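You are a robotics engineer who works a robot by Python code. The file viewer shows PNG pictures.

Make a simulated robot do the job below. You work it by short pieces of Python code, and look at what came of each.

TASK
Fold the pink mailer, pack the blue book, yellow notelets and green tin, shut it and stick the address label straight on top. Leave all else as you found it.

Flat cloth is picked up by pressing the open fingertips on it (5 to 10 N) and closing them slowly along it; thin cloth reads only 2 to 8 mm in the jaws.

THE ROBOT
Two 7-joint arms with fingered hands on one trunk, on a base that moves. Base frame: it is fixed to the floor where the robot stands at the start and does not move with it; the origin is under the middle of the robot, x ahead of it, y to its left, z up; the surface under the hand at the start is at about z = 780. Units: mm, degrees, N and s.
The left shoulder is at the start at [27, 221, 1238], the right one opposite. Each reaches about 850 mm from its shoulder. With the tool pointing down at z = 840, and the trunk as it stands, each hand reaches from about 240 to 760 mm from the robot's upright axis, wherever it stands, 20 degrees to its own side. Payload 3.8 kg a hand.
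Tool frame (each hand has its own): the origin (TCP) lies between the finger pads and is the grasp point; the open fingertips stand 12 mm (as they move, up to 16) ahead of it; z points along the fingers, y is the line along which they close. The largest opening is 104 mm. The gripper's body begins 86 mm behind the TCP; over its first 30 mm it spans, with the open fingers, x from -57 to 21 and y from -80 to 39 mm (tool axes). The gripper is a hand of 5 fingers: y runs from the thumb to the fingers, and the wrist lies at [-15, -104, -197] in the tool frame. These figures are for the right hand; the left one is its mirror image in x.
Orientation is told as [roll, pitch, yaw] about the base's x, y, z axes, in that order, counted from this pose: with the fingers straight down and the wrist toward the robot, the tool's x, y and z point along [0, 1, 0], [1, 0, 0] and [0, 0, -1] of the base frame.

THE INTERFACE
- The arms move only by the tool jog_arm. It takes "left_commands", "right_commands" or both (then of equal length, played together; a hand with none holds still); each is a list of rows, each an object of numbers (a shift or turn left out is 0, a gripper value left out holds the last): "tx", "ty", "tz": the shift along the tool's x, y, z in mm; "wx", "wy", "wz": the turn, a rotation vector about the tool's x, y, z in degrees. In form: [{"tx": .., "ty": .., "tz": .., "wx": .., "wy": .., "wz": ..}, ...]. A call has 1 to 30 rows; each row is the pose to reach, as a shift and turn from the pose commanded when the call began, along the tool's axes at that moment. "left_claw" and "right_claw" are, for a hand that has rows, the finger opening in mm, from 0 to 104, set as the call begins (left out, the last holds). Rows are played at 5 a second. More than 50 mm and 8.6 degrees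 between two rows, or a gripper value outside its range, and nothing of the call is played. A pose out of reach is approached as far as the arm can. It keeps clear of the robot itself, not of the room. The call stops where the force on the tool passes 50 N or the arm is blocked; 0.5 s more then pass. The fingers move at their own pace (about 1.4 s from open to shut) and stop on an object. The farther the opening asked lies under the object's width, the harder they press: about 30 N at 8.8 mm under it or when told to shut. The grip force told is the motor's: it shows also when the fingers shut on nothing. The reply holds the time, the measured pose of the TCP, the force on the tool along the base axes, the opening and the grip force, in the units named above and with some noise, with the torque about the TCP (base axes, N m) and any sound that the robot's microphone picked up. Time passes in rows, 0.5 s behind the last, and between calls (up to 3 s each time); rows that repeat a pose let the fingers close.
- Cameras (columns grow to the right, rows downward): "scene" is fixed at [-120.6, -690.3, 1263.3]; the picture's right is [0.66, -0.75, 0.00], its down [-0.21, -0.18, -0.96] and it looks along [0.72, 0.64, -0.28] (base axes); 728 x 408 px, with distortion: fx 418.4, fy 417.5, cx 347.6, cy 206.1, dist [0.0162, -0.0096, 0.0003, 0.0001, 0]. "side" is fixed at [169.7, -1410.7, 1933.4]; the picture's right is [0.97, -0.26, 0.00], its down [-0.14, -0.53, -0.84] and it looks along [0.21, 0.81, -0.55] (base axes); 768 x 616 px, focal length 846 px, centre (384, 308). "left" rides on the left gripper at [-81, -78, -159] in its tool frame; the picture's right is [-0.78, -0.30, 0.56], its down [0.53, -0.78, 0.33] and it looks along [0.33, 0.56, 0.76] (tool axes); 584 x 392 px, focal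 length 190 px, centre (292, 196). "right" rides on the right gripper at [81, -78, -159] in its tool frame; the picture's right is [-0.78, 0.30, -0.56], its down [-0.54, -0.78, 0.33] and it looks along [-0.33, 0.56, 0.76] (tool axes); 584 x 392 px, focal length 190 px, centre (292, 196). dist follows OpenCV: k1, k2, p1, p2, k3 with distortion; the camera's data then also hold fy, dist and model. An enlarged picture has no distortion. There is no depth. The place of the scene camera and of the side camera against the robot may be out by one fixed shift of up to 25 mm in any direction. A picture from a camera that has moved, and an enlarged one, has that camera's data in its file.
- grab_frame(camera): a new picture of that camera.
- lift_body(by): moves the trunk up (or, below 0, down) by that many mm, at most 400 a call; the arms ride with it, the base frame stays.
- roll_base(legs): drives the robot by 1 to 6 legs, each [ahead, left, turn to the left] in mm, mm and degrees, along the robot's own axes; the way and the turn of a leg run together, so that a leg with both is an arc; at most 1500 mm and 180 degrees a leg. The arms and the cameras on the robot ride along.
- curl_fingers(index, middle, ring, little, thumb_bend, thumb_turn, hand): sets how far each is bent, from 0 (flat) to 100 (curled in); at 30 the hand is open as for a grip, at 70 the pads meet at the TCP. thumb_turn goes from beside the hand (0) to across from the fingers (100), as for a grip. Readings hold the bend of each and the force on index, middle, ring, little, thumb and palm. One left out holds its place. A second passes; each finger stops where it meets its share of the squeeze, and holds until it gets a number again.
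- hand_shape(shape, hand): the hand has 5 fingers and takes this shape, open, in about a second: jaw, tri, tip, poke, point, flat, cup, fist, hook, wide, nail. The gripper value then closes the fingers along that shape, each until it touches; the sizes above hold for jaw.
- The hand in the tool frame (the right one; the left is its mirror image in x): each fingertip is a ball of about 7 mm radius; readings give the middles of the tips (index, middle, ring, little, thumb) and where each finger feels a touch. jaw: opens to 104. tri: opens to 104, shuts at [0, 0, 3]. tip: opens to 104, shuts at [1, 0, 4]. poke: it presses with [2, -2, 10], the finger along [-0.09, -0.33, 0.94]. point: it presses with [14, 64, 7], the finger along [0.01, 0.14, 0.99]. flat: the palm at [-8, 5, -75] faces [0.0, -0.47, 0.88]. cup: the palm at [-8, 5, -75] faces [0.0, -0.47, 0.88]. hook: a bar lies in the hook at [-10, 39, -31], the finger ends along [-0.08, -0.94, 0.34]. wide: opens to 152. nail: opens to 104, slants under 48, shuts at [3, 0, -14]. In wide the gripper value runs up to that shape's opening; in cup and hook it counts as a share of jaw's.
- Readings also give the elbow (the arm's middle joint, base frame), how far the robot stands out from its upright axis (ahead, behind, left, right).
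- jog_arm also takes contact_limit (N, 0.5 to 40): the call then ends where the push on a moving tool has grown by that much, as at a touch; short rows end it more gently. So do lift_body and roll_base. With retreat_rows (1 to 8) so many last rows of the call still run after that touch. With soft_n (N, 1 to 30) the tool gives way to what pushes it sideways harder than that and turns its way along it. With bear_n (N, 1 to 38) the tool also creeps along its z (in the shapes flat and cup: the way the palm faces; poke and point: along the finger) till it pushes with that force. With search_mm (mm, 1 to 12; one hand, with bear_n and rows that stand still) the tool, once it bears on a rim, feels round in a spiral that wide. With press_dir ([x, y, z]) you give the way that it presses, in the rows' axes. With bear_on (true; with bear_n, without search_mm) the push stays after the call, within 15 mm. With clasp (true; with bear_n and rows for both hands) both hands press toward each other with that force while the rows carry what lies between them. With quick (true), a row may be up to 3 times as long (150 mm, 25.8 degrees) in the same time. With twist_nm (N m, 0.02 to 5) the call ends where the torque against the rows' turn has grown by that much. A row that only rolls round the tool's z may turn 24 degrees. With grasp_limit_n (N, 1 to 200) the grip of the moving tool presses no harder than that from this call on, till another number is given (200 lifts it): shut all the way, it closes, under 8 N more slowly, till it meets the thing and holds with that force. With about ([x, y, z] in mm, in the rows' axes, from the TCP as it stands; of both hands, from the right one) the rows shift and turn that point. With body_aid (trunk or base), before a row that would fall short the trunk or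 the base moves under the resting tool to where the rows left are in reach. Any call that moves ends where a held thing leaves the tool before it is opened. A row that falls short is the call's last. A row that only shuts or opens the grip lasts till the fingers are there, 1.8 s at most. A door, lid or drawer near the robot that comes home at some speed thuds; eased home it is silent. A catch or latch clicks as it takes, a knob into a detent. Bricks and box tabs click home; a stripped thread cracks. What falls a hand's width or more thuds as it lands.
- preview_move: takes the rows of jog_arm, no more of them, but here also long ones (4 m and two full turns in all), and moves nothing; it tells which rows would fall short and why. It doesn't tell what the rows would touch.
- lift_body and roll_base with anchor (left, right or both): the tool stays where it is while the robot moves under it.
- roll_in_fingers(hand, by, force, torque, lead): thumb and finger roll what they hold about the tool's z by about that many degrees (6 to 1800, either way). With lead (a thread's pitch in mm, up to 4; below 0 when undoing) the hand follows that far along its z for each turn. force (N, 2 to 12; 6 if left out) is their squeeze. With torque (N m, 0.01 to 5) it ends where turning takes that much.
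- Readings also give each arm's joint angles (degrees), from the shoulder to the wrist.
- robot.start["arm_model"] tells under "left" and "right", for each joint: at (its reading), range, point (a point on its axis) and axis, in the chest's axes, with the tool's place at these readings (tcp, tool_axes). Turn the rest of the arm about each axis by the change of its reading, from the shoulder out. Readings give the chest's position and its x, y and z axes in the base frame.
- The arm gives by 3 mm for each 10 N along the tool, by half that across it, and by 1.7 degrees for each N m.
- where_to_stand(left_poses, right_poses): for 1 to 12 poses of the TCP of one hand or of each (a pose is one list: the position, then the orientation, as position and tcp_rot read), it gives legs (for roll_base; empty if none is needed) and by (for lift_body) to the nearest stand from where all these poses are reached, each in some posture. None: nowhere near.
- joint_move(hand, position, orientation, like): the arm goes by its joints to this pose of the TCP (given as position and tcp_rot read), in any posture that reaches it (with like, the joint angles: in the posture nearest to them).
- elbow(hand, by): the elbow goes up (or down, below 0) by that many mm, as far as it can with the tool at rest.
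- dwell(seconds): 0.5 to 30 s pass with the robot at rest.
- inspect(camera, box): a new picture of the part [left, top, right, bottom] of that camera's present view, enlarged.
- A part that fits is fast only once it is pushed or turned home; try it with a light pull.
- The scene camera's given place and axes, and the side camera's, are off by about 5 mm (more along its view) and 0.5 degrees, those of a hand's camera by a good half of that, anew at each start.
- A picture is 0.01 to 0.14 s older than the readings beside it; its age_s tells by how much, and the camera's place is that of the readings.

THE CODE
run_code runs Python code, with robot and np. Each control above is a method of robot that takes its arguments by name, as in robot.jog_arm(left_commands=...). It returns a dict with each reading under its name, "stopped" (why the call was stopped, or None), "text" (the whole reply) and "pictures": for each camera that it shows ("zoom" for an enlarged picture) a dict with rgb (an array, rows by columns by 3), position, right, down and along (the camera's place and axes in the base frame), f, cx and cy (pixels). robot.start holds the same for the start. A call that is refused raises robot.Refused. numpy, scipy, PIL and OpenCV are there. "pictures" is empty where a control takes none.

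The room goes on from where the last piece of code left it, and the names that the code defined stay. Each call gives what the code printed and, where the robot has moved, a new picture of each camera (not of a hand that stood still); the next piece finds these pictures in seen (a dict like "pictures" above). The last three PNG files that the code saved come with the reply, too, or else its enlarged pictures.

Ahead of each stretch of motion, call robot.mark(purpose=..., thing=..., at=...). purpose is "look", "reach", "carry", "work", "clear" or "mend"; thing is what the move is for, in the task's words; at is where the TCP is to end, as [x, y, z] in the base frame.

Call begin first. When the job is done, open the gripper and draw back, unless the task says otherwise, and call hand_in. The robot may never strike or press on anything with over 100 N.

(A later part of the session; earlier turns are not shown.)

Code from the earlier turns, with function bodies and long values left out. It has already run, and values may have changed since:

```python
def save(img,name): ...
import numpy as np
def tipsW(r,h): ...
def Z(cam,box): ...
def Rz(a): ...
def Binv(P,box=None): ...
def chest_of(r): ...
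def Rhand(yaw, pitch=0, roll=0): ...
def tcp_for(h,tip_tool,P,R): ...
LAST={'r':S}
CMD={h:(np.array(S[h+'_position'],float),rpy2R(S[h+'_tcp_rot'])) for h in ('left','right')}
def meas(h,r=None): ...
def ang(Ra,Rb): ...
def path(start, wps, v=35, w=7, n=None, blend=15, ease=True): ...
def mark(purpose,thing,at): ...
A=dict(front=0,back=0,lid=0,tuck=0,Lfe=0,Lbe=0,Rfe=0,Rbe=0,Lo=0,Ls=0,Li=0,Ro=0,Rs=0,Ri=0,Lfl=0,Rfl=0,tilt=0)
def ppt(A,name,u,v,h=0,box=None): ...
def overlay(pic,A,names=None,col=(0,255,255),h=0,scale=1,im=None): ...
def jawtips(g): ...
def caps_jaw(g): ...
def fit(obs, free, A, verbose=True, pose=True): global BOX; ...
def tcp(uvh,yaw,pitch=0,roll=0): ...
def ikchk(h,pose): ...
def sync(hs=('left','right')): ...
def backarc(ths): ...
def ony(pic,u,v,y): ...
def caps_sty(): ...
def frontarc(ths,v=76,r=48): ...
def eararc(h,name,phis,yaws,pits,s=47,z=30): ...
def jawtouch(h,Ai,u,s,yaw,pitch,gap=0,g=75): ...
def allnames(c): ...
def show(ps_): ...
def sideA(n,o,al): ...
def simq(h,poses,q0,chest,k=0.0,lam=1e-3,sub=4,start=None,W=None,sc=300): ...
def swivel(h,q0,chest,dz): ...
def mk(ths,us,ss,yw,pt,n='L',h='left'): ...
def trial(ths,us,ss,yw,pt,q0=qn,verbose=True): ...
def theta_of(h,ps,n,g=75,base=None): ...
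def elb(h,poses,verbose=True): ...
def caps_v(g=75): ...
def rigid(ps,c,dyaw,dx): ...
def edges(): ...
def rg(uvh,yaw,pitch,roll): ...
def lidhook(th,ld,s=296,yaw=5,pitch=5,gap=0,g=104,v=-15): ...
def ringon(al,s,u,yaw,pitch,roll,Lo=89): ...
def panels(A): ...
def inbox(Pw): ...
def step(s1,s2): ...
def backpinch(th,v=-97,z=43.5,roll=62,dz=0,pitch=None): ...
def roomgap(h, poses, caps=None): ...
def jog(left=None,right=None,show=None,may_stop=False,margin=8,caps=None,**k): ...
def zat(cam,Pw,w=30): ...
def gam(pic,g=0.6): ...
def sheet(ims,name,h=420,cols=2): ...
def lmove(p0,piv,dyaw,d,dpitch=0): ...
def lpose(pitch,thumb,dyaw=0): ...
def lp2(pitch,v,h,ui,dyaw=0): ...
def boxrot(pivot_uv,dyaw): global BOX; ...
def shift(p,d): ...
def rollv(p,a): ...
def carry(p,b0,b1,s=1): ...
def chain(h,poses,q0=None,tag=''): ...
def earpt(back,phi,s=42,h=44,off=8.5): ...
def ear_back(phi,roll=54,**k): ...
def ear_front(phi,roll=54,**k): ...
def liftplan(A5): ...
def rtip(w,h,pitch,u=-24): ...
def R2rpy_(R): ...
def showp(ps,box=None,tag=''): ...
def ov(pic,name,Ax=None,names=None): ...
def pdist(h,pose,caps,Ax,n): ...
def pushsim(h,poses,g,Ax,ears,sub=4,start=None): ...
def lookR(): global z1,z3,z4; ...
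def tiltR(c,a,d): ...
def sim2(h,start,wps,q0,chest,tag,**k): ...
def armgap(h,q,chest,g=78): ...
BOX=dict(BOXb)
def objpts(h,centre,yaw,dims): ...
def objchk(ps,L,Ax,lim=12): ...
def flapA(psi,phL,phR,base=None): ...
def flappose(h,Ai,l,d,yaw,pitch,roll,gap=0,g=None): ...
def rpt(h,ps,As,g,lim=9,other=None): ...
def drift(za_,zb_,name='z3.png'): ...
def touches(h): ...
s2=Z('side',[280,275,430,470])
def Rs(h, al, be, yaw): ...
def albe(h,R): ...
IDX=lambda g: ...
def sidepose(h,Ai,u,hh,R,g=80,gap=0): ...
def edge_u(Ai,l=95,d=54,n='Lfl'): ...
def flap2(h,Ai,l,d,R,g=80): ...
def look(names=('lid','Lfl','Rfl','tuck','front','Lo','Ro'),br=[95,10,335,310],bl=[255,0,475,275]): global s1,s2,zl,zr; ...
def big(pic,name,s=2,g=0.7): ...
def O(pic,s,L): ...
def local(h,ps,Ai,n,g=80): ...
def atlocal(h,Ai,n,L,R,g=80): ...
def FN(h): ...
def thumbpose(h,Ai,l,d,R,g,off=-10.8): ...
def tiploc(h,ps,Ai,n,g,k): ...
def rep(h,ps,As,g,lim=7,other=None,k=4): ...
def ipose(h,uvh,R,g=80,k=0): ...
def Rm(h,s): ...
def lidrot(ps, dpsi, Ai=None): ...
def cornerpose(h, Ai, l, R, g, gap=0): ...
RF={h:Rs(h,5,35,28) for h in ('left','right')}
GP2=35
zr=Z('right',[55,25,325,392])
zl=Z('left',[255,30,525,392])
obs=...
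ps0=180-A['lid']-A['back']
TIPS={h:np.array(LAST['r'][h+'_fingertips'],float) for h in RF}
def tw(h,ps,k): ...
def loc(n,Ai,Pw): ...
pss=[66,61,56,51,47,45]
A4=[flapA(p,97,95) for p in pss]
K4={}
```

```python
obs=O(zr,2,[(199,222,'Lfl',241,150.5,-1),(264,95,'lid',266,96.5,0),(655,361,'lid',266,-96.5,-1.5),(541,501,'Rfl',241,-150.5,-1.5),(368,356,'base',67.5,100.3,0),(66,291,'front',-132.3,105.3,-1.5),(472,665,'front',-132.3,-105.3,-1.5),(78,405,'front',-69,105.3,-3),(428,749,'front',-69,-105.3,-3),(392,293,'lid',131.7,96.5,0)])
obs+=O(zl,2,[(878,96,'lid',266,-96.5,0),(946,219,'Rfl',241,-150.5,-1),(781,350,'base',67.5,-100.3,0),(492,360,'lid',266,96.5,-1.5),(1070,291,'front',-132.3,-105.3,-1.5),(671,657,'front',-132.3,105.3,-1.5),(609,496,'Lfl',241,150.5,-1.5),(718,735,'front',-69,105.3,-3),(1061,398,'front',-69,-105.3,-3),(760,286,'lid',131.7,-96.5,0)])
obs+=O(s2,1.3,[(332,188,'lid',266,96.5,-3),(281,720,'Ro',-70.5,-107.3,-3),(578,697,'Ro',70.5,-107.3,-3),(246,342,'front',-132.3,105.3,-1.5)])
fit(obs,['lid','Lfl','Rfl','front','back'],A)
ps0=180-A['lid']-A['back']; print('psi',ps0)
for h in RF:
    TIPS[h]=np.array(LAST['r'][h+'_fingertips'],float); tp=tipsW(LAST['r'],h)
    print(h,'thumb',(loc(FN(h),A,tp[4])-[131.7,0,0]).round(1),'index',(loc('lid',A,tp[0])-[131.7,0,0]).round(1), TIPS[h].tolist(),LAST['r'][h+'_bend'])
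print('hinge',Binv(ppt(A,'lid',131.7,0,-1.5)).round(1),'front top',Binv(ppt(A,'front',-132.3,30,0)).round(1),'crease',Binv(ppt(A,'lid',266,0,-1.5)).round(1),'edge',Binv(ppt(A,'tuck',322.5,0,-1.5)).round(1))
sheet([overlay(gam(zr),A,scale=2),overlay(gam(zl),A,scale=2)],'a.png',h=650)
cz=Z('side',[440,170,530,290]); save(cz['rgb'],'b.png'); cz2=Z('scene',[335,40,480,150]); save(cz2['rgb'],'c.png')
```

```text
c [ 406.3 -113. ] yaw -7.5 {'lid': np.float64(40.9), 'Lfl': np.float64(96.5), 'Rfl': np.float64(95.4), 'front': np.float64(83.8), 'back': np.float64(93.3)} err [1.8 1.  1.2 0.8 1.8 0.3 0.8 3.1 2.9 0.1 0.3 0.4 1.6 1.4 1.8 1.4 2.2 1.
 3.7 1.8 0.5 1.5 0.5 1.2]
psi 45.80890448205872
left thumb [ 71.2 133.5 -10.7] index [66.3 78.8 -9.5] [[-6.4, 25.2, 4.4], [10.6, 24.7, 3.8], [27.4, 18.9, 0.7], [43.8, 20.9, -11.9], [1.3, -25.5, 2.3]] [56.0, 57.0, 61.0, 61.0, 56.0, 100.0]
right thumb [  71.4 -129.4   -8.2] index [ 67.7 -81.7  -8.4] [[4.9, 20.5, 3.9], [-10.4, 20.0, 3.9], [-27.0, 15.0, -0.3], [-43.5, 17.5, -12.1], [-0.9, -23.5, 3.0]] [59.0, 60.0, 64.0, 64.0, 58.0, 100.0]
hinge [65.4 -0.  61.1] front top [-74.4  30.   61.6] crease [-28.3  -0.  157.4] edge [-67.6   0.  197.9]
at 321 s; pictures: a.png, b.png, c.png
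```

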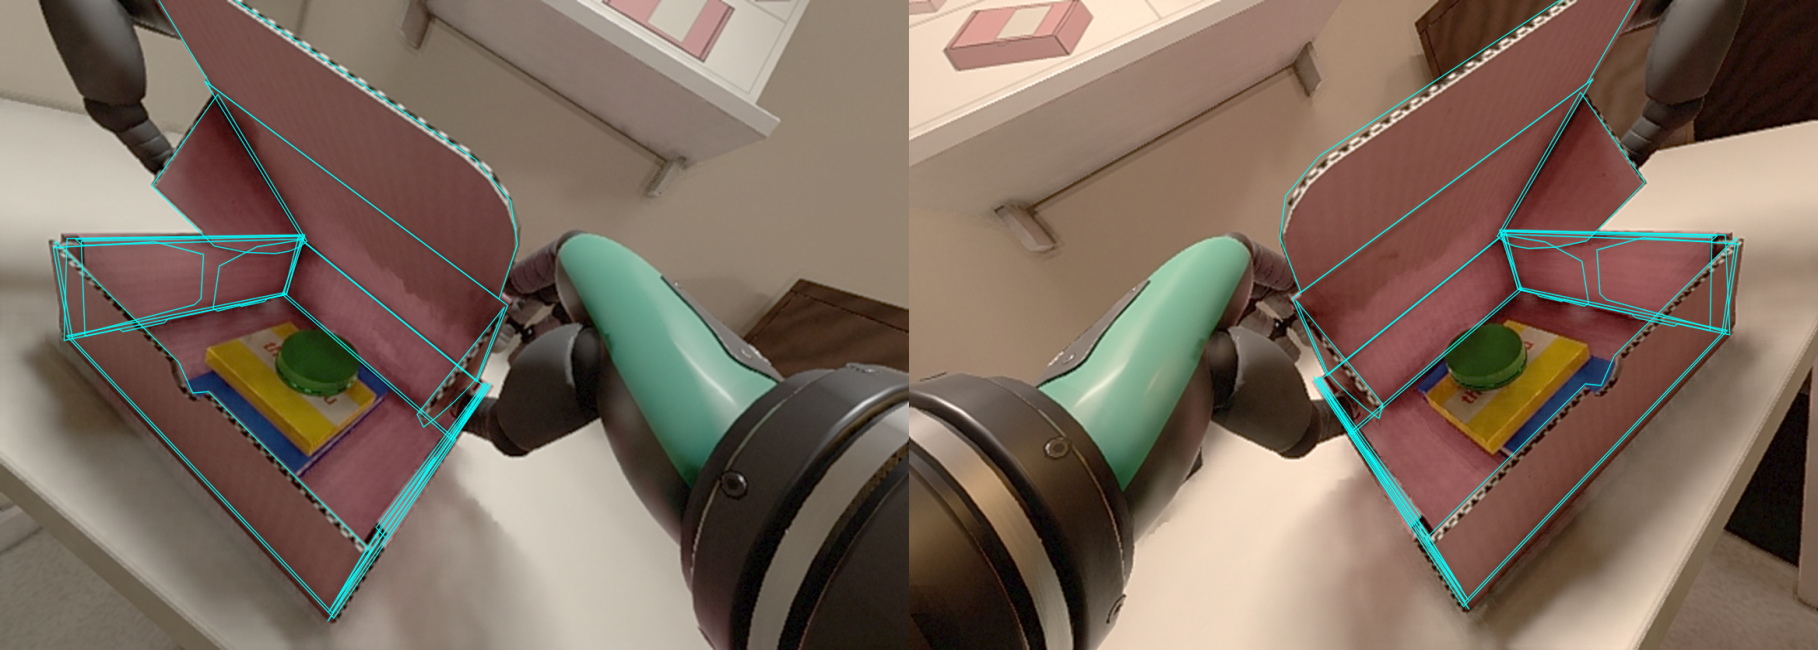

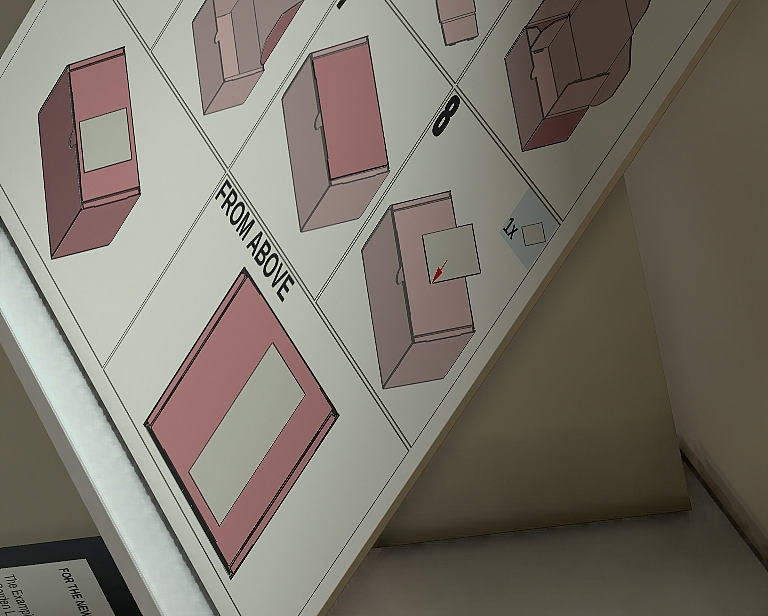

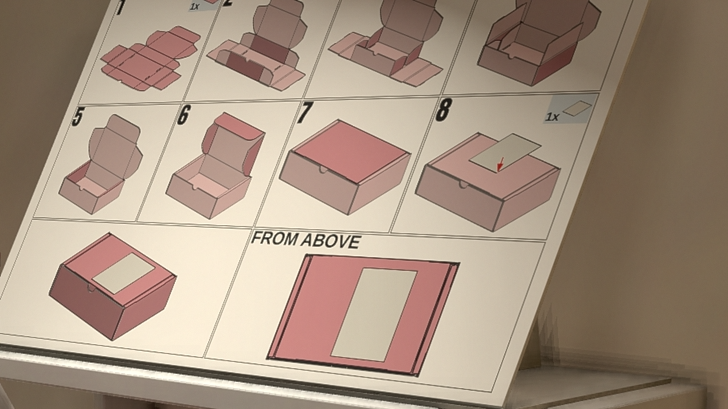

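```python
ch=chest_of(LAST['r'])
pss=[43,39,35,31,28,27]; A5=[flapA(p,90,90) for p in pss]; K5={}
for h in RF:
    sg=1 if h=='left' else -1; K5[h]=[]; a0,b0=albe(h,CMD[h][1]); ix0=loc('lid',A,tw(h,CMD[h],0)); print(h,a0,b0,ix0.round(1))
    for i,(a,p) in enumerate(zip(A5,pss)):
        s=(ps0-p)/(ps0-27); R=Rs(h,a0-24*s,b0-14*s,28+14*s)
        K5[h].append((ppt(a,'lid',ix0[0]-4*s,ix0[1],ix0[2]+(-8.5-ix0[2])*s)-R@TIPS[h][0],R))
        print('  ',Binv(tw(h,K5[h][-1],4)).round(0),(loc(FN(h),a,tw(h,K5[h][-1],4))-[131.7,sg*96.5,0]).round(0),loc('lid',a,tw(h,K5[h][-1],1)).round(0),ang(R,(K5[h][-2] if i else CMD[h])[1]).round(1))
rep('left',K5['left'],A5,35,lim=9,other=[('right',p,caps_jaw(30)) for p in K5['right']]); rep('right',K5['right'],A5,29,lim=9)
# backstop
Ab=flapA(46,88,88,dict(A,back=85))
BS=ipose('left',(85,-42,47),Rhand(-87+BOX['yaw']),104,0); showp([BS]); rep('left',[BS],[Ab],104,lim=12)
LB=path(K5['left'][-1],[tcp((45,95,135),-55,-3,-6),shift(BS,(14,8,50)),shift(BS,(8,0,8)),BS],v=32,w=7,blend=15)
rep('left',LB,[A5[-1]]*len(LB),104,lim=10,other=[('right',K5['right'][-1],caps_jaw(30))]*len(LB))
chain('left',K5['left']+LB); print(roomgap('left',K5['left']+LB))
```

```text
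left 28.6 26.1 [198.1  79.  -10. ]
   [-13. 104.  86.] [75. 35. -9.] [190.  94. -13.] 4.3
   [-16. 108.  86.] [ 79.  32. -13.] [189.  94. -13.] 6.2
   [-18. 112.  86.] [ 83.  27. -17.] [187.  93. -13.] 6.2
   [-19. 115.  87.] [ 86.  22. -20.] [186.  93. -13.] 6.3
   [-20. 117.  87.] [ 87.  17. -22.] [184.  92. -12.] 4.8
   [-20. 118.  87.] [ 88.  16. -23.] [184.  92. -12.] 1.6
right 29.1 25.8 [198.  -82.1  -5.3]
   [ -11. -103.   86.] [ 73. -34.  -8.] [190. -95.  -9.] 4.5
   [ -13. -107.   86.] [ 77. -30. -12.] [189. -95. -10.] 6.2
   [ -15. -110.   86.] [ 80. -25. -15.] [188. -95. -11.] 6.2
   [ -15. -112.   87.] [ 82. -20. -17.] [186. -94. -11.] 6.3
   [ -16. -114.   87.] [ 84. -15. -19.] [185. -94. -12.] 4.8
   [ -16. -115.   87.] [ 84. -14. -20.] [185. -94. -12.] 1.6
0 th [-14. 103.  86.] ix [ 22.  80. 112.] {'thumbtip|Lfl': -3.2, 'indextip|lid': -0.6, 'middletip|lid': 3.1, 'thumb1|Lfl': 3.3, 'middletip|Lfl': 4.7, 'index2|lid': 6.0}
1 th [-16. 107.  86.] ix [ 19.  80. 108.] {'indextip|lid': -0.8, 'thumbtip|Lfl': 0.7, 'middletip|lid': 3.2, 'middletip|Lfl': 4.7, 'index2|lid': 6.9, 'thumb1|Lfl': 6.9}
2 th [-19. 111.  86.] ix [ 17.  80. 104.] {'indextip|lid': -1.0, 'middletip|lid': 3.0, 'thumbtip|Lfl': 4.3, 'middletip|Lfl': 4.6, 'index2|lid': 7.6}
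3 th [-20. 114.  86.] ix [ 15.  80. 100.] {'indextip|lid': -1.2, 'middletip|lid': 2.5, 'middletip|Lfl': 4.3, 'thumbtip|Lfl': 7.4, 'index2|lid': 8.1}
4 th [-20. 116.  86.] ix [13. 80. 97.] {'indextip|lid': -1.4, 'middletip|lid': 2.1, 'middletip|Lfl': 3.9, 'index2|lid': 8.3}
5 th [-21. 116.  86.] ix [13. 80. 96.] {'indextip|lid': -1.4, 'middletip|lid': 1.9, 'middletip|Lfl': 3.7, 'index2|lid': 8.4}
0 th [ -11. -102.   86.] ix [ 20. -81. 110.] {'thumbtip|Rfl': -4.1, 'indextip|lid': -3.6, 'middletip|lid': 0.3, 'middletip|Rfl': 1.8, 'thumb1|Rfl': 2.6, 'index2|lid': 3.2}
1 th [ -13. -106.   86.] ix [ 18. -81. 106.] {'indextip|lid': -3.0, 'thumbtip|Rfl': -0.8, 'middletip|lid': 1.1, 'middletip|Rfl': 2.6, 'index2|lid': 4.8, 'thumb1|Rfl': 5.7}
2 th [ -14. -108.   87.] ix [ 16. -81. 103.] {'indextip|lid': -2.5, 'middletip|lid': 1.7, 'thumbtip|Rfl': 2.2, 'middletip|Rfl': 3.2, 'index2|lid': 6.3, 'thumb1|Rfl': 8.3}
3 th [ -15. -111.   87.] ix [ 15. -81.  99.] {'indextip|lid': -1.9, 'middletip|lid': 2.1, 'middletip|Rfl': 3.6, 'thumbtip|Rfl': 4.9, 'index2|lid': 7.5, 'indextip|Rfl': 8.8}
4 th [ -16. -113.   87.] ix [ 13. -81.  97.] {'indextip|lid': -1.5, 'middletip|lid': 2.1, 'middletip|Rfl': 3.8, 'thumbtip|Rfl': 6.7, 'index2|lid': 8.3, 'indextip|Rfl': 9.0}
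5 th [ -16. -114.   87.] ix [ 13. -81.  96.] {'indextip|lid': -1.3, 'middletip|lid': 2.1, 'middletip|Rfl': 3.8, 'thumbtip|Rfl': 7.2, 'index2|lid': 8.5}

   [87.9 17.2 51. ] [  0.   0. -94.]
0 th [85. 77. 48.] ix [ 85. -42.  47.] {'index2|back': 0.9, 'thumb1|lid': 0.9, 'index2|lid': 1.4, 'thumb1|back': 1.5, 'thumbtip|back': 1.6, 'indextip|back': 3.2}
0 th [-35. 140.  90.] ix [ 46.  54. 109.] {}
1 th [-11. 142. 110.] ix [ 61.  48. 123.] {}
2 th [ 12. 141. 125.] ix [ 74.  39. 131.] {}
3 th [ 31. 131. 121.] ix [ 80.  23. 126.] {}
4 th [ 50. 119. 114.] ix [ 86.   6. 118.] {}
5 th [ 69. 107. 108.] ix [ 91. -10. 110.] {'wmotor|shelf': 5.5}
6 th [ 88.  93. 101.] ix [ 96. -26. 101.] {'wmotor|shelf': -3.4}
7 th [96. 81. 78.] ix [ 96. -38.  77.] {'wmotor|shelf': 16.8}
8 th [92. 78. 57.] ix [ 92. -42.  56.] {}
9 th [85. 77. 48.] ix [ 85. -42.  47.] {'thumb1|back': 8.5, 'thumb1|lid': 8.7, 'thumbtip|back': 8.8, 'index2|back': 9.9}
 16 elbow [-33. 143. 988.] [ 238.  230. 1022.] q [ 36.  21. -37.  82.  68. -82. -65.] margin [ 43.  43. 110.  19.  94.  29. 107.] err 0.0 maxstep 11.0
{'cab': (347.0, 'middle1', 14), 'shelf': (-3.4, 'wmotor', 12), 'wallL': (70.4, 'elbow', 6), 'wallB': (172.8, 'wmotor', 13), 'disp': (160.7, 'thumbtip', 11), 'table': (123.1, 'palm', 15)}
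at 321 s; pictures: none, as the robot has not moved
```

```python
mark('work','pink mailer (lid)',K5['left'][-1][0])
r=jog(left=K5['left'],right=K5['right'],caps=caps_jaw(35),may_stop=True); touches('left'); touches('right')
A.update(A5[-1])
look(br=[20,25,345,392],bl=[240,30,560,392])
print(r['left_bend'],r['right_bend'])
```

```text
t 322.8 stopped: stopped in row 5 (right hand): the held thing left the tool; the commanded pose is now the measured one
  left p [419.4, -16.1, 881.2] uvh [ 0.3 97.8 97.6] rot [-6.3, -20.9, -42.2] F [1.7, 1.2, 2.0] gap 35.8 grip 0.1 ff [1.5, 0.0, 0.1, 0.1, 0.0, 0.1] q [-16, 33, -1, 125, 64, -50, -32]
  right p [396.4, -209.2, 882.2] uvh [  2.7 -96.6  98.6] rot [5.9, -20.9, 26.9] F [0.1, -0.2, -0.2] gap 34.2 grip 0.2 ff [0.0, 0.0, 0.0, 0.1, 0.0, 0.0] q [13, 54, -54, 134, -4, -45, 57]
  | left joints allow a turn about the tool's z of: [190.0, -60.0]
  | right joints allow a turn about the tool's z of: [110.0, -50.0]
  | stops so far: 2
  | stopped in row 5 (right hand): the held thing left the tool; the commanded pose is now the measured one
left tips [[16.9, 78.0, 103.2], [27.2, 92.6, 102.0], [36.1, 106.4, 103.6], [44.1, 121.3, 113.2], [-18.3, 110.1, 86.1]] 
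  touch [[14.3, 78.0, 98.6], None, None, None, None]
right tips [[19.8, -77.6, 105.0], [27.8, -91.2, 102.8], [38.4, -105.1, 104.9], [46.8, -120.2, 115.0], [-15.8, -108.3, 86.5]] 
  touch []
[56.0, 56.0, 57.0, 56.0, 56.0, 100.0] [56.0, 57.0, 57.0, 56.0, 57.0, 100.0]
at 323 s; pictures: scene, right, left, side, a.png, b.png, c.png
```

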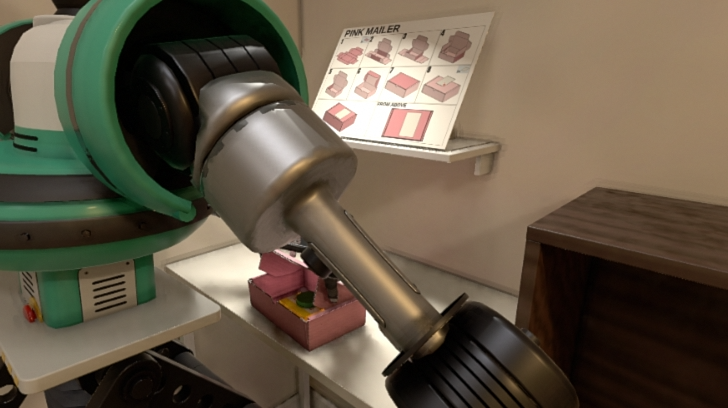

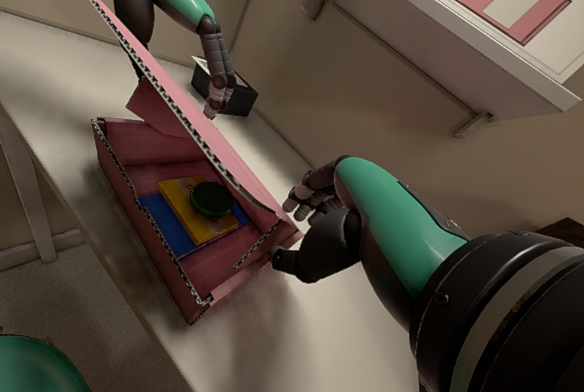

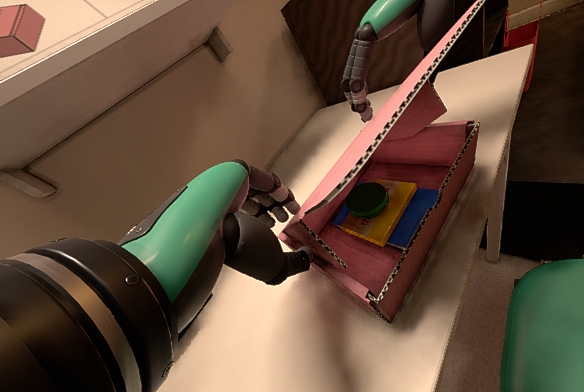

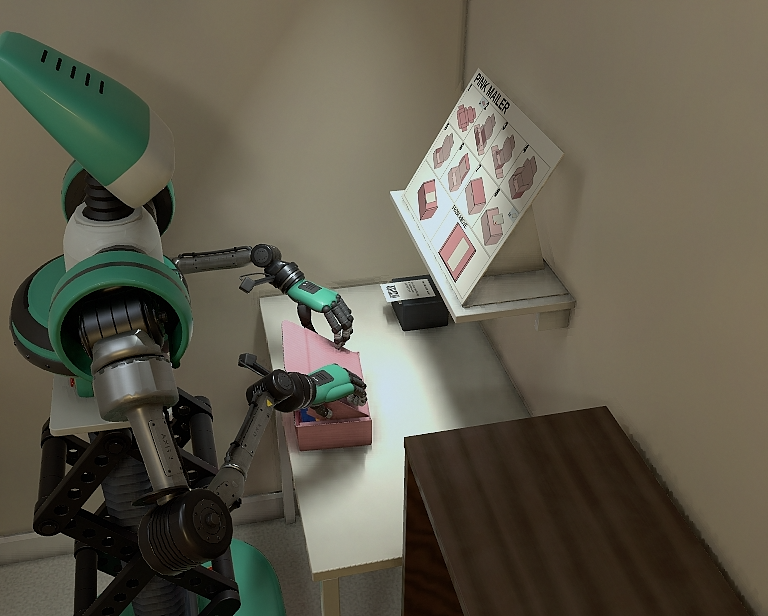

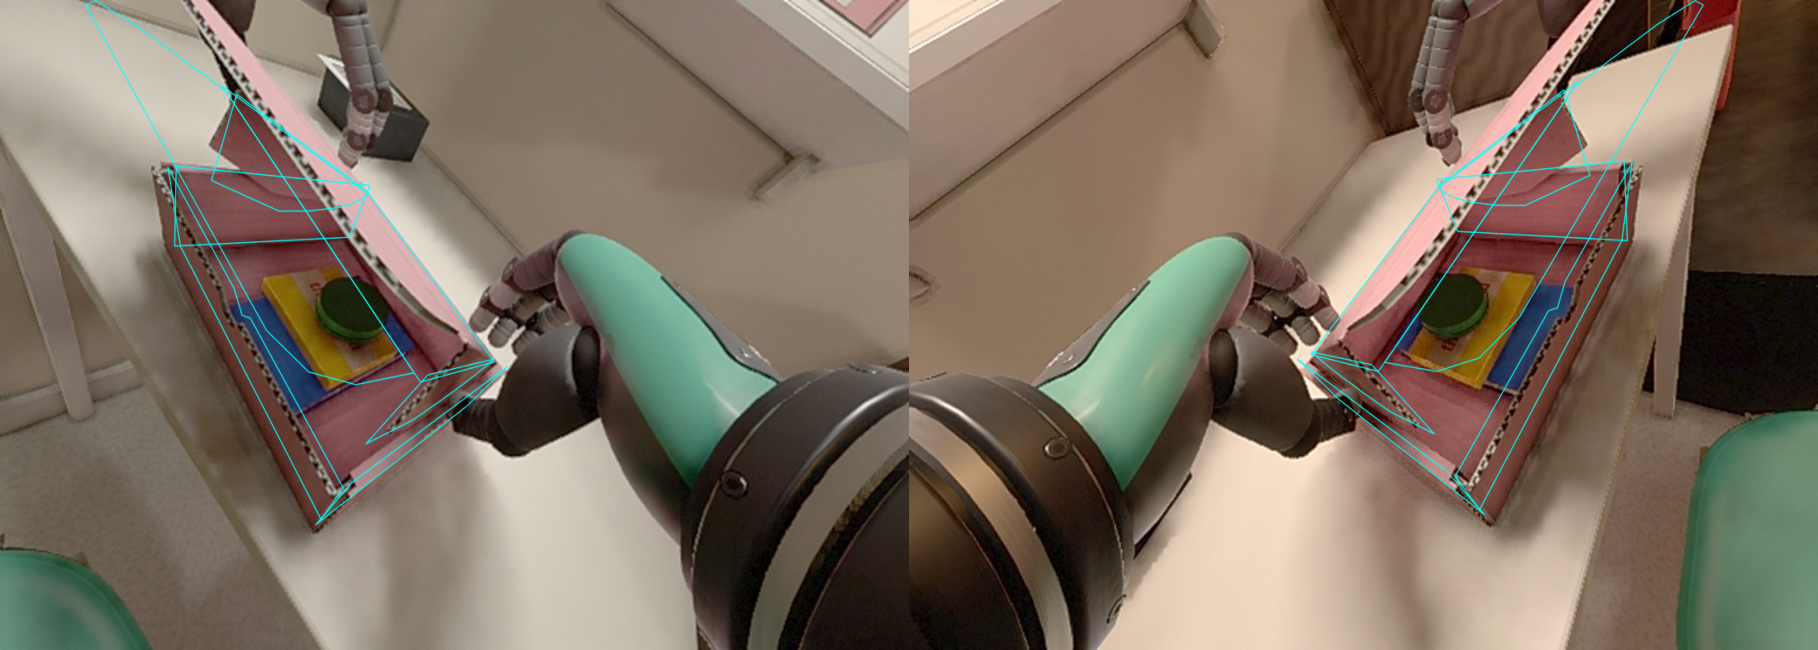

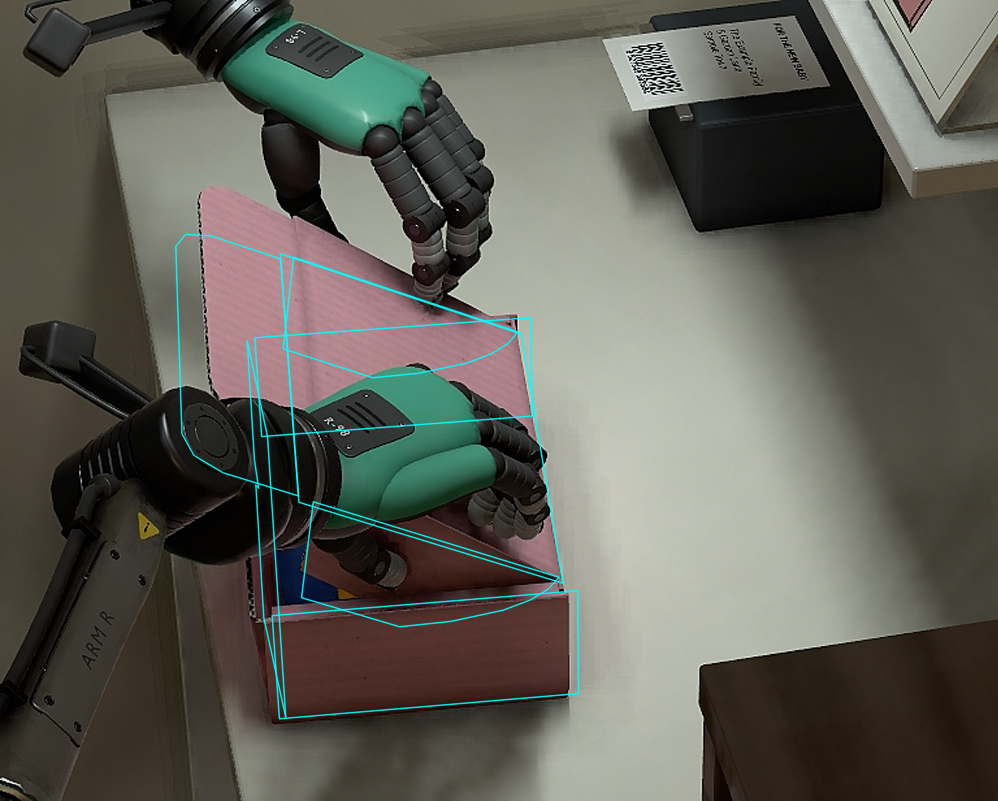

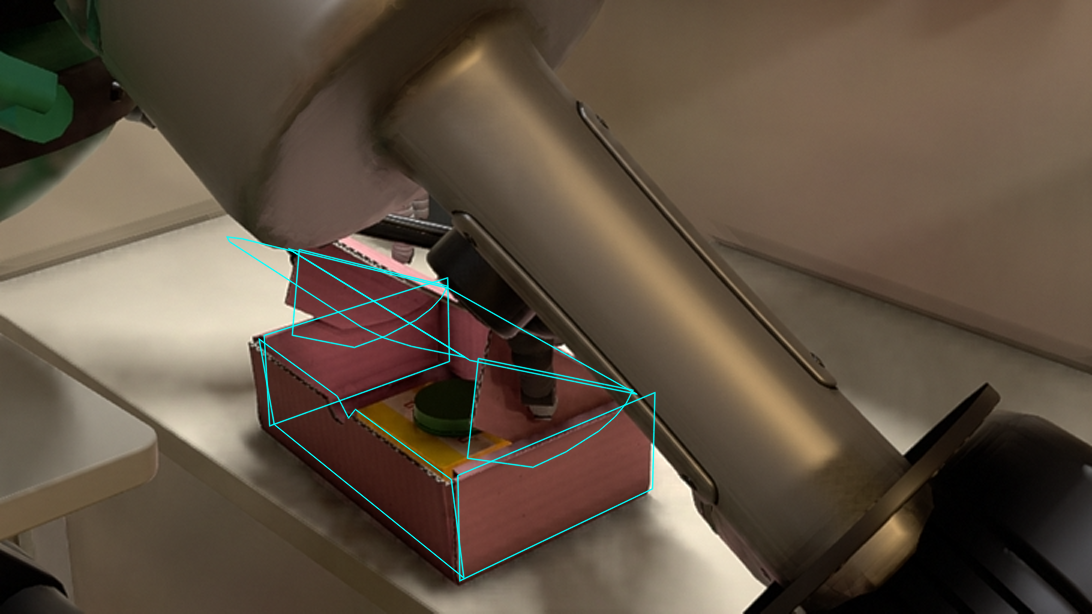

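```python
sync()
for h in RF: print(h,(CMD[h][0]-meas(h)[0]).round(1),ang(CMD[h][1],meas(h)[1]).round(1),albe(h,CMD[h][1]))
zr=Z('right',[70,0,330,335]); zl=Z('left',[255,0,515,335]); s1=Z('scene',[240,235,380,360])
big(zr,'a.png'); big(zl,'b.png'); big(s1,'c.png',1.5)
```

```text
left [-0.2  0.3 -0.3] 0.3 (np.float64(13.7), np.float64(17.3))
right [-0.4 -0.1 -0.1] 0.1 (np.float64(14.2), np.float64(17.1))
at 323 s; pictures: scene, side, a.png, b.png, c.png
```

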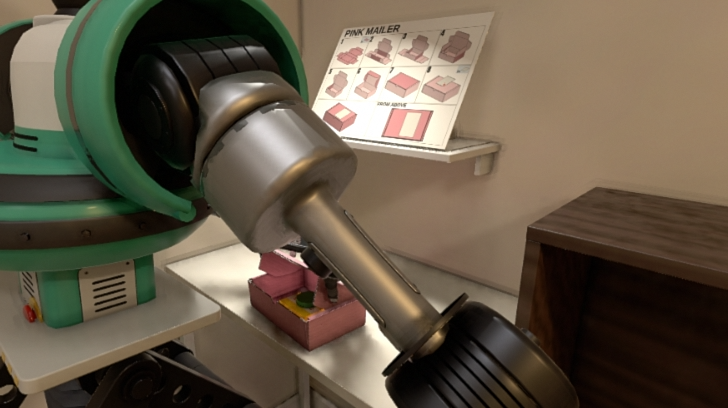

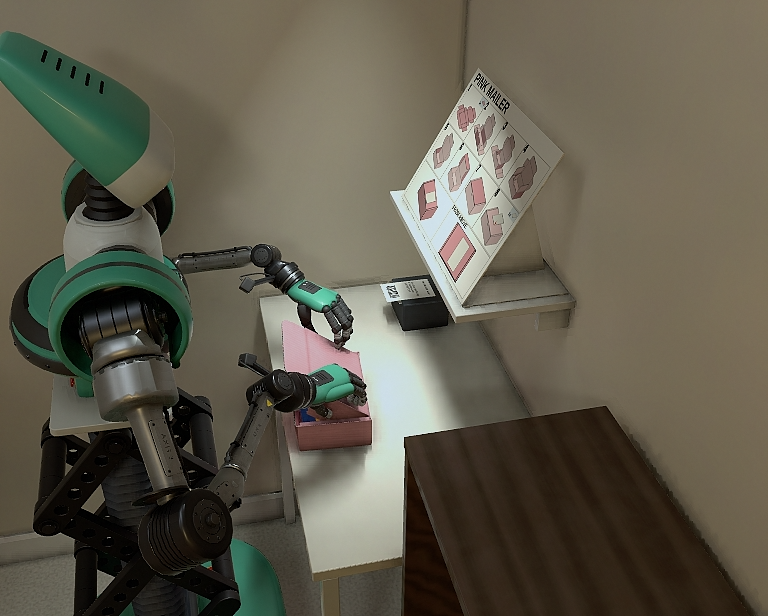

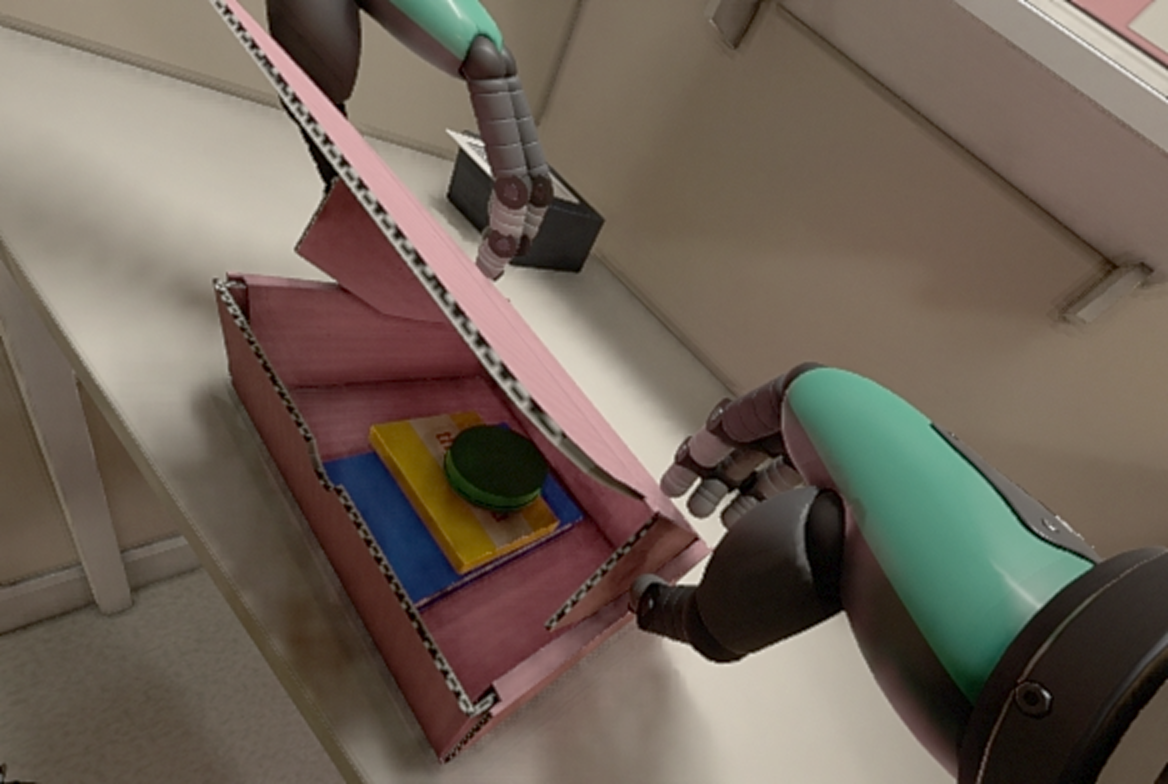

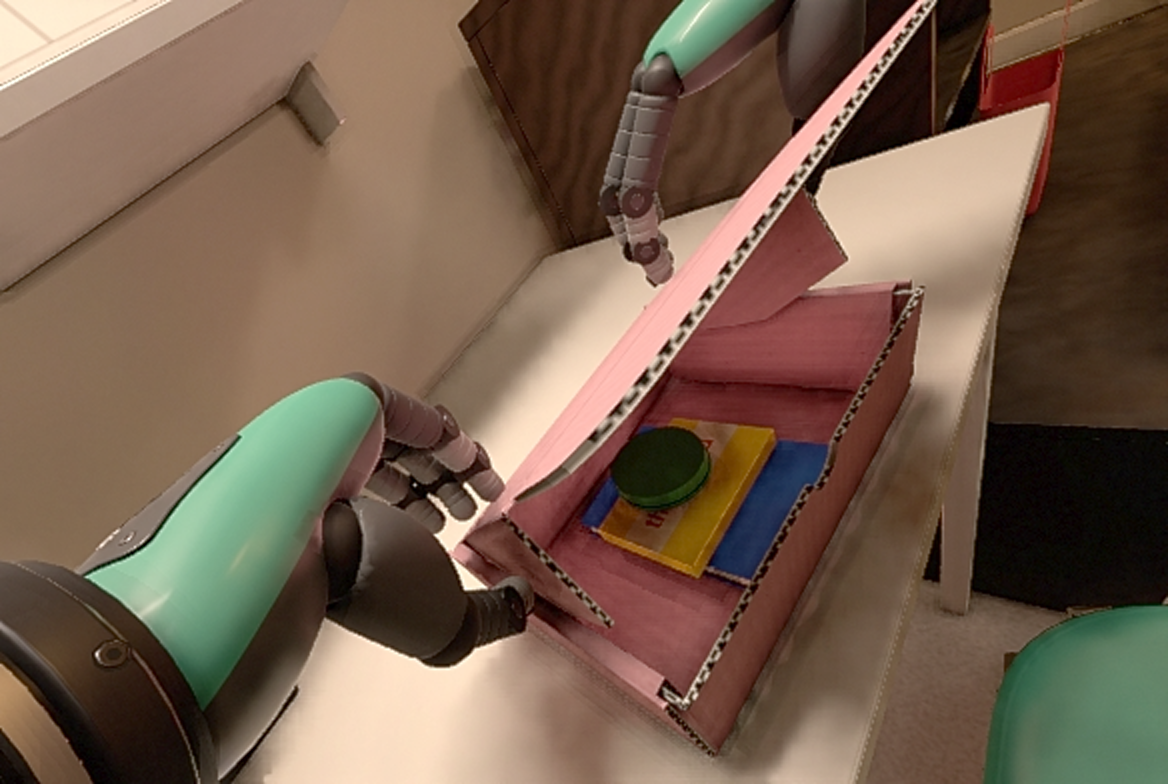

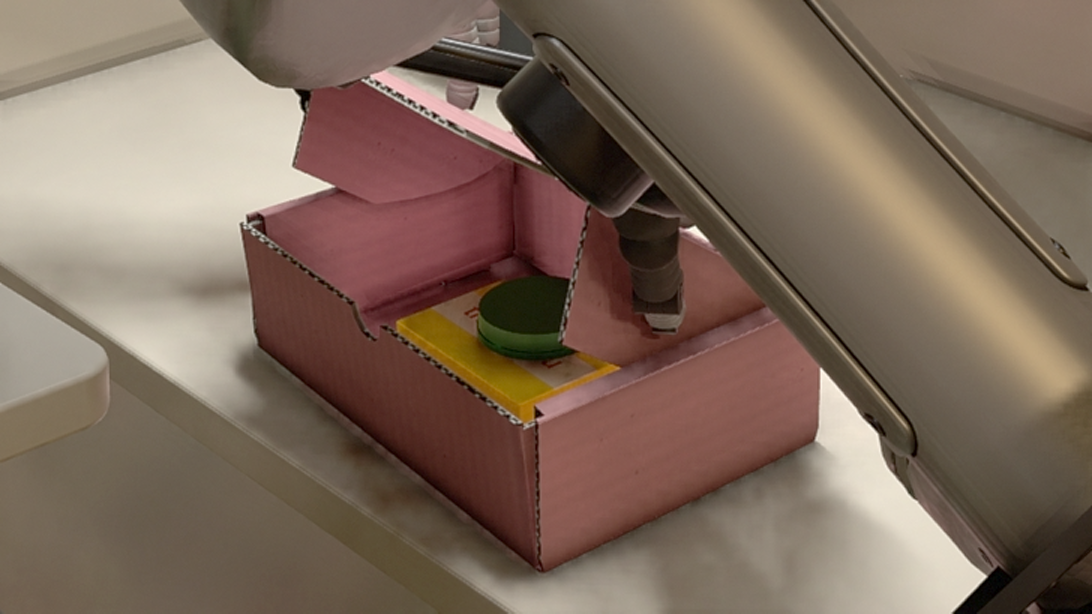

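```python
obs=O(zr,2,[(297,250,'Lfl',241,150.5,-1),(386,316,'Lfl',191,150.5,0),(548,628,'Rfl',241,-150.5,-1.5),(655,516,'Rfl',259.5,-96.5,-1.5),(216,282,'front',-132.3,105.3,-1.5),(469,711,'front',-132.3,-105.3,-1.5),(231,380,'front',-69,105.3,-3),(445,762,'front',-69,-105.3,-3),(643,498,'lid',266,-92,-1.5),(709,552,'Ro',70.5,-171.5,-3)])
obs+=O(zl,2,[(848,259,'Rfl',241,-150.5,-1),(765,321,'Rfl',191,-150.5,0),(612,625,'Lfl',241,150.5,-1.5),(505,516,'Lfl',259.5,96.5,-1.5),(923,289,'front',-132.3,-105.3,-1.5),(687,705,'front',-132.3,105.3,-1.5),(913,379,'front',-69,-105.3,-3),(716,752,'front',-69,105.3,-3),(515,499,'lid',266,92,-1.5),(454,555,'Lo',70.5,171.5,-3)])
obs+=O(s2,1.3,[(293,216,'lid',266,96.5,-3),(273,722,'Ro',-70.5,-107.3,-3),(568,698,'Ro',70.5,-107.3,-3)])+O(s1,1.5,[(541,572,'Ro',-70.5,-107.3,-3),(815,441,'Ro',70.5,-107.3,-3)])
fit(obs,['lid','Lfl','Rfl','front','back'],A)
ps0=180-A['lid']-A['back']; print('psi',ps0)
print('hinge',Binv(ppt(A,'lid',131.7,0,-1.5)).round(1),'front top',Binv(ppt(A,'front',-132.3,30,0)).round(1),'crease',Binv(ppt(A,'lid',266,0,-1.5)).round(1),'edge',Binv(ppt(A,'tuck',322.5,0,-1.5)).round(1))
for h in RF: print(h,(loc('lid',A,tipsW(LAST['r'],h)[0])-[131.7,0,0]).round(1))
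sheet([overlay(gam(zr),A,scale=2),overlay(gam(zl),A,scale=2)],'a.png',h=650)
ch=chest_of(LAST['r'])
G1=104
def thpose(uvh,al,yaw=30,be=0,g=104): return ipose('right',uvh,Rs('right',al,be,yaw),g,4)
for al,yw in [(-25,30),(-28,30),(-25,20),(-25,40)]:
    R=Rs('right',al,0,yw); ps=(tcp_for('right',jawtips(104)[4],ppt(A,'tuck',322.5+15,-32,10),R),R)
    print(al,yw,[(tiploc('right',ps,A,'lid',104,k)-[131.7,0,0]).round(0).tolist() for k in range(5)]); rep('right',[ps],[A],104,12,other=[('left',CMD['left'],caps_jaw(35))])
```

```text
c [ 401.4 -111.6] yaw -6.82 {'lid': np.float64(53.8), 'Lfl': np.float64(87.2), 'Rfl': np.float64(87.2), 'front': np.float64(84.2), 'back': np.float64(90.3)} err [2.4 1.1 1.5 0.9 1.9 0.5 2.7 4.6 1.5 3.4 0.5 2.1 0.7 1.8 3.7 0.9 2.8 1.7
 0.6 6.3 2.3 1.  1.6 0.6 1.5]
psi 35.889714113029726
hinge [68.6  0.  61.2] front top [-73.9  30.   61.6] crease [-40.2   0.  139.9] edge [-85.9  -0.  173.1]
left [61.7 77.  -8.6]
right [ 61.9 -78.7 -10.8]
-25 30 [[110.0, 37.0, -7.0], [101.0, 23.0, -9.0], [93.0, 10.0, -15.0], [91.0, -5.0, -35.0], [206.0, -32.0, 10.0]]
0 th [-105.  -32.  173.] ix [-17.  37. 131.] {'indextip|lid': -2.6, 'middletip|lid': -1.2, 'ringtip|lid': 4.8, 'index2|lid': 6.2, 'thumb1|tuck': 6.8, 'middle2|lid': 9.4}
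-28 30 [[110.0, 38.0, -2.0], [101.0, 24.0, -3.0], [92.0, 11.0, -9.0], [89.0, -3.0, -28.0], [206.0, -32.0, 10.0]]
0 th [-105.  -32.  173.] ix [-20.  38. 126.] {'indextip|lid': -7.0, 'middletip|lid': -6.8, 'ringtip|lid': -1.2, 'index2|lid': 1.4, 'middle2|lid': 3.9, 'thumb1|tuck': 5.9}
-25 20 [[99.0, 18.0, -9.0], [93.0, 2.0, -10.0], [87.0, -12.0, -16.0], [88.0, -27.0, -35.0], [206.0, -32.0, 10.0]]
0 th [-105.  -32.  173.] ix [ -7.  18. 126.] {'indextip|lid': -0.5, 'middletip|lid': 0.4, 'ringtip|lid': 5.9, 'thumb1|tuck': 6.2, 'index2|lid': 8.3, 'thumbtip|tuck': 9.7}
-25 40 [[124.0, 53.0, -5.0], [112.0, 41.0, -7.0], [102.0, 30.0, -13.0], [98.0, 17.0, -33.0], [206.0, -32.0, 10.0]]
0 th [-105.  -32.  173.] ix [-30.  53. 136.] {'indextip|lid': -5.3, 'middletip|lid': -3.4, 'ringtip|lid': 3.0, 'indextip|tuck': 3.6, 'index2|lid': 3.7, 'index2|tuck': 5.1}
at 323 s; pictures: a.png
```

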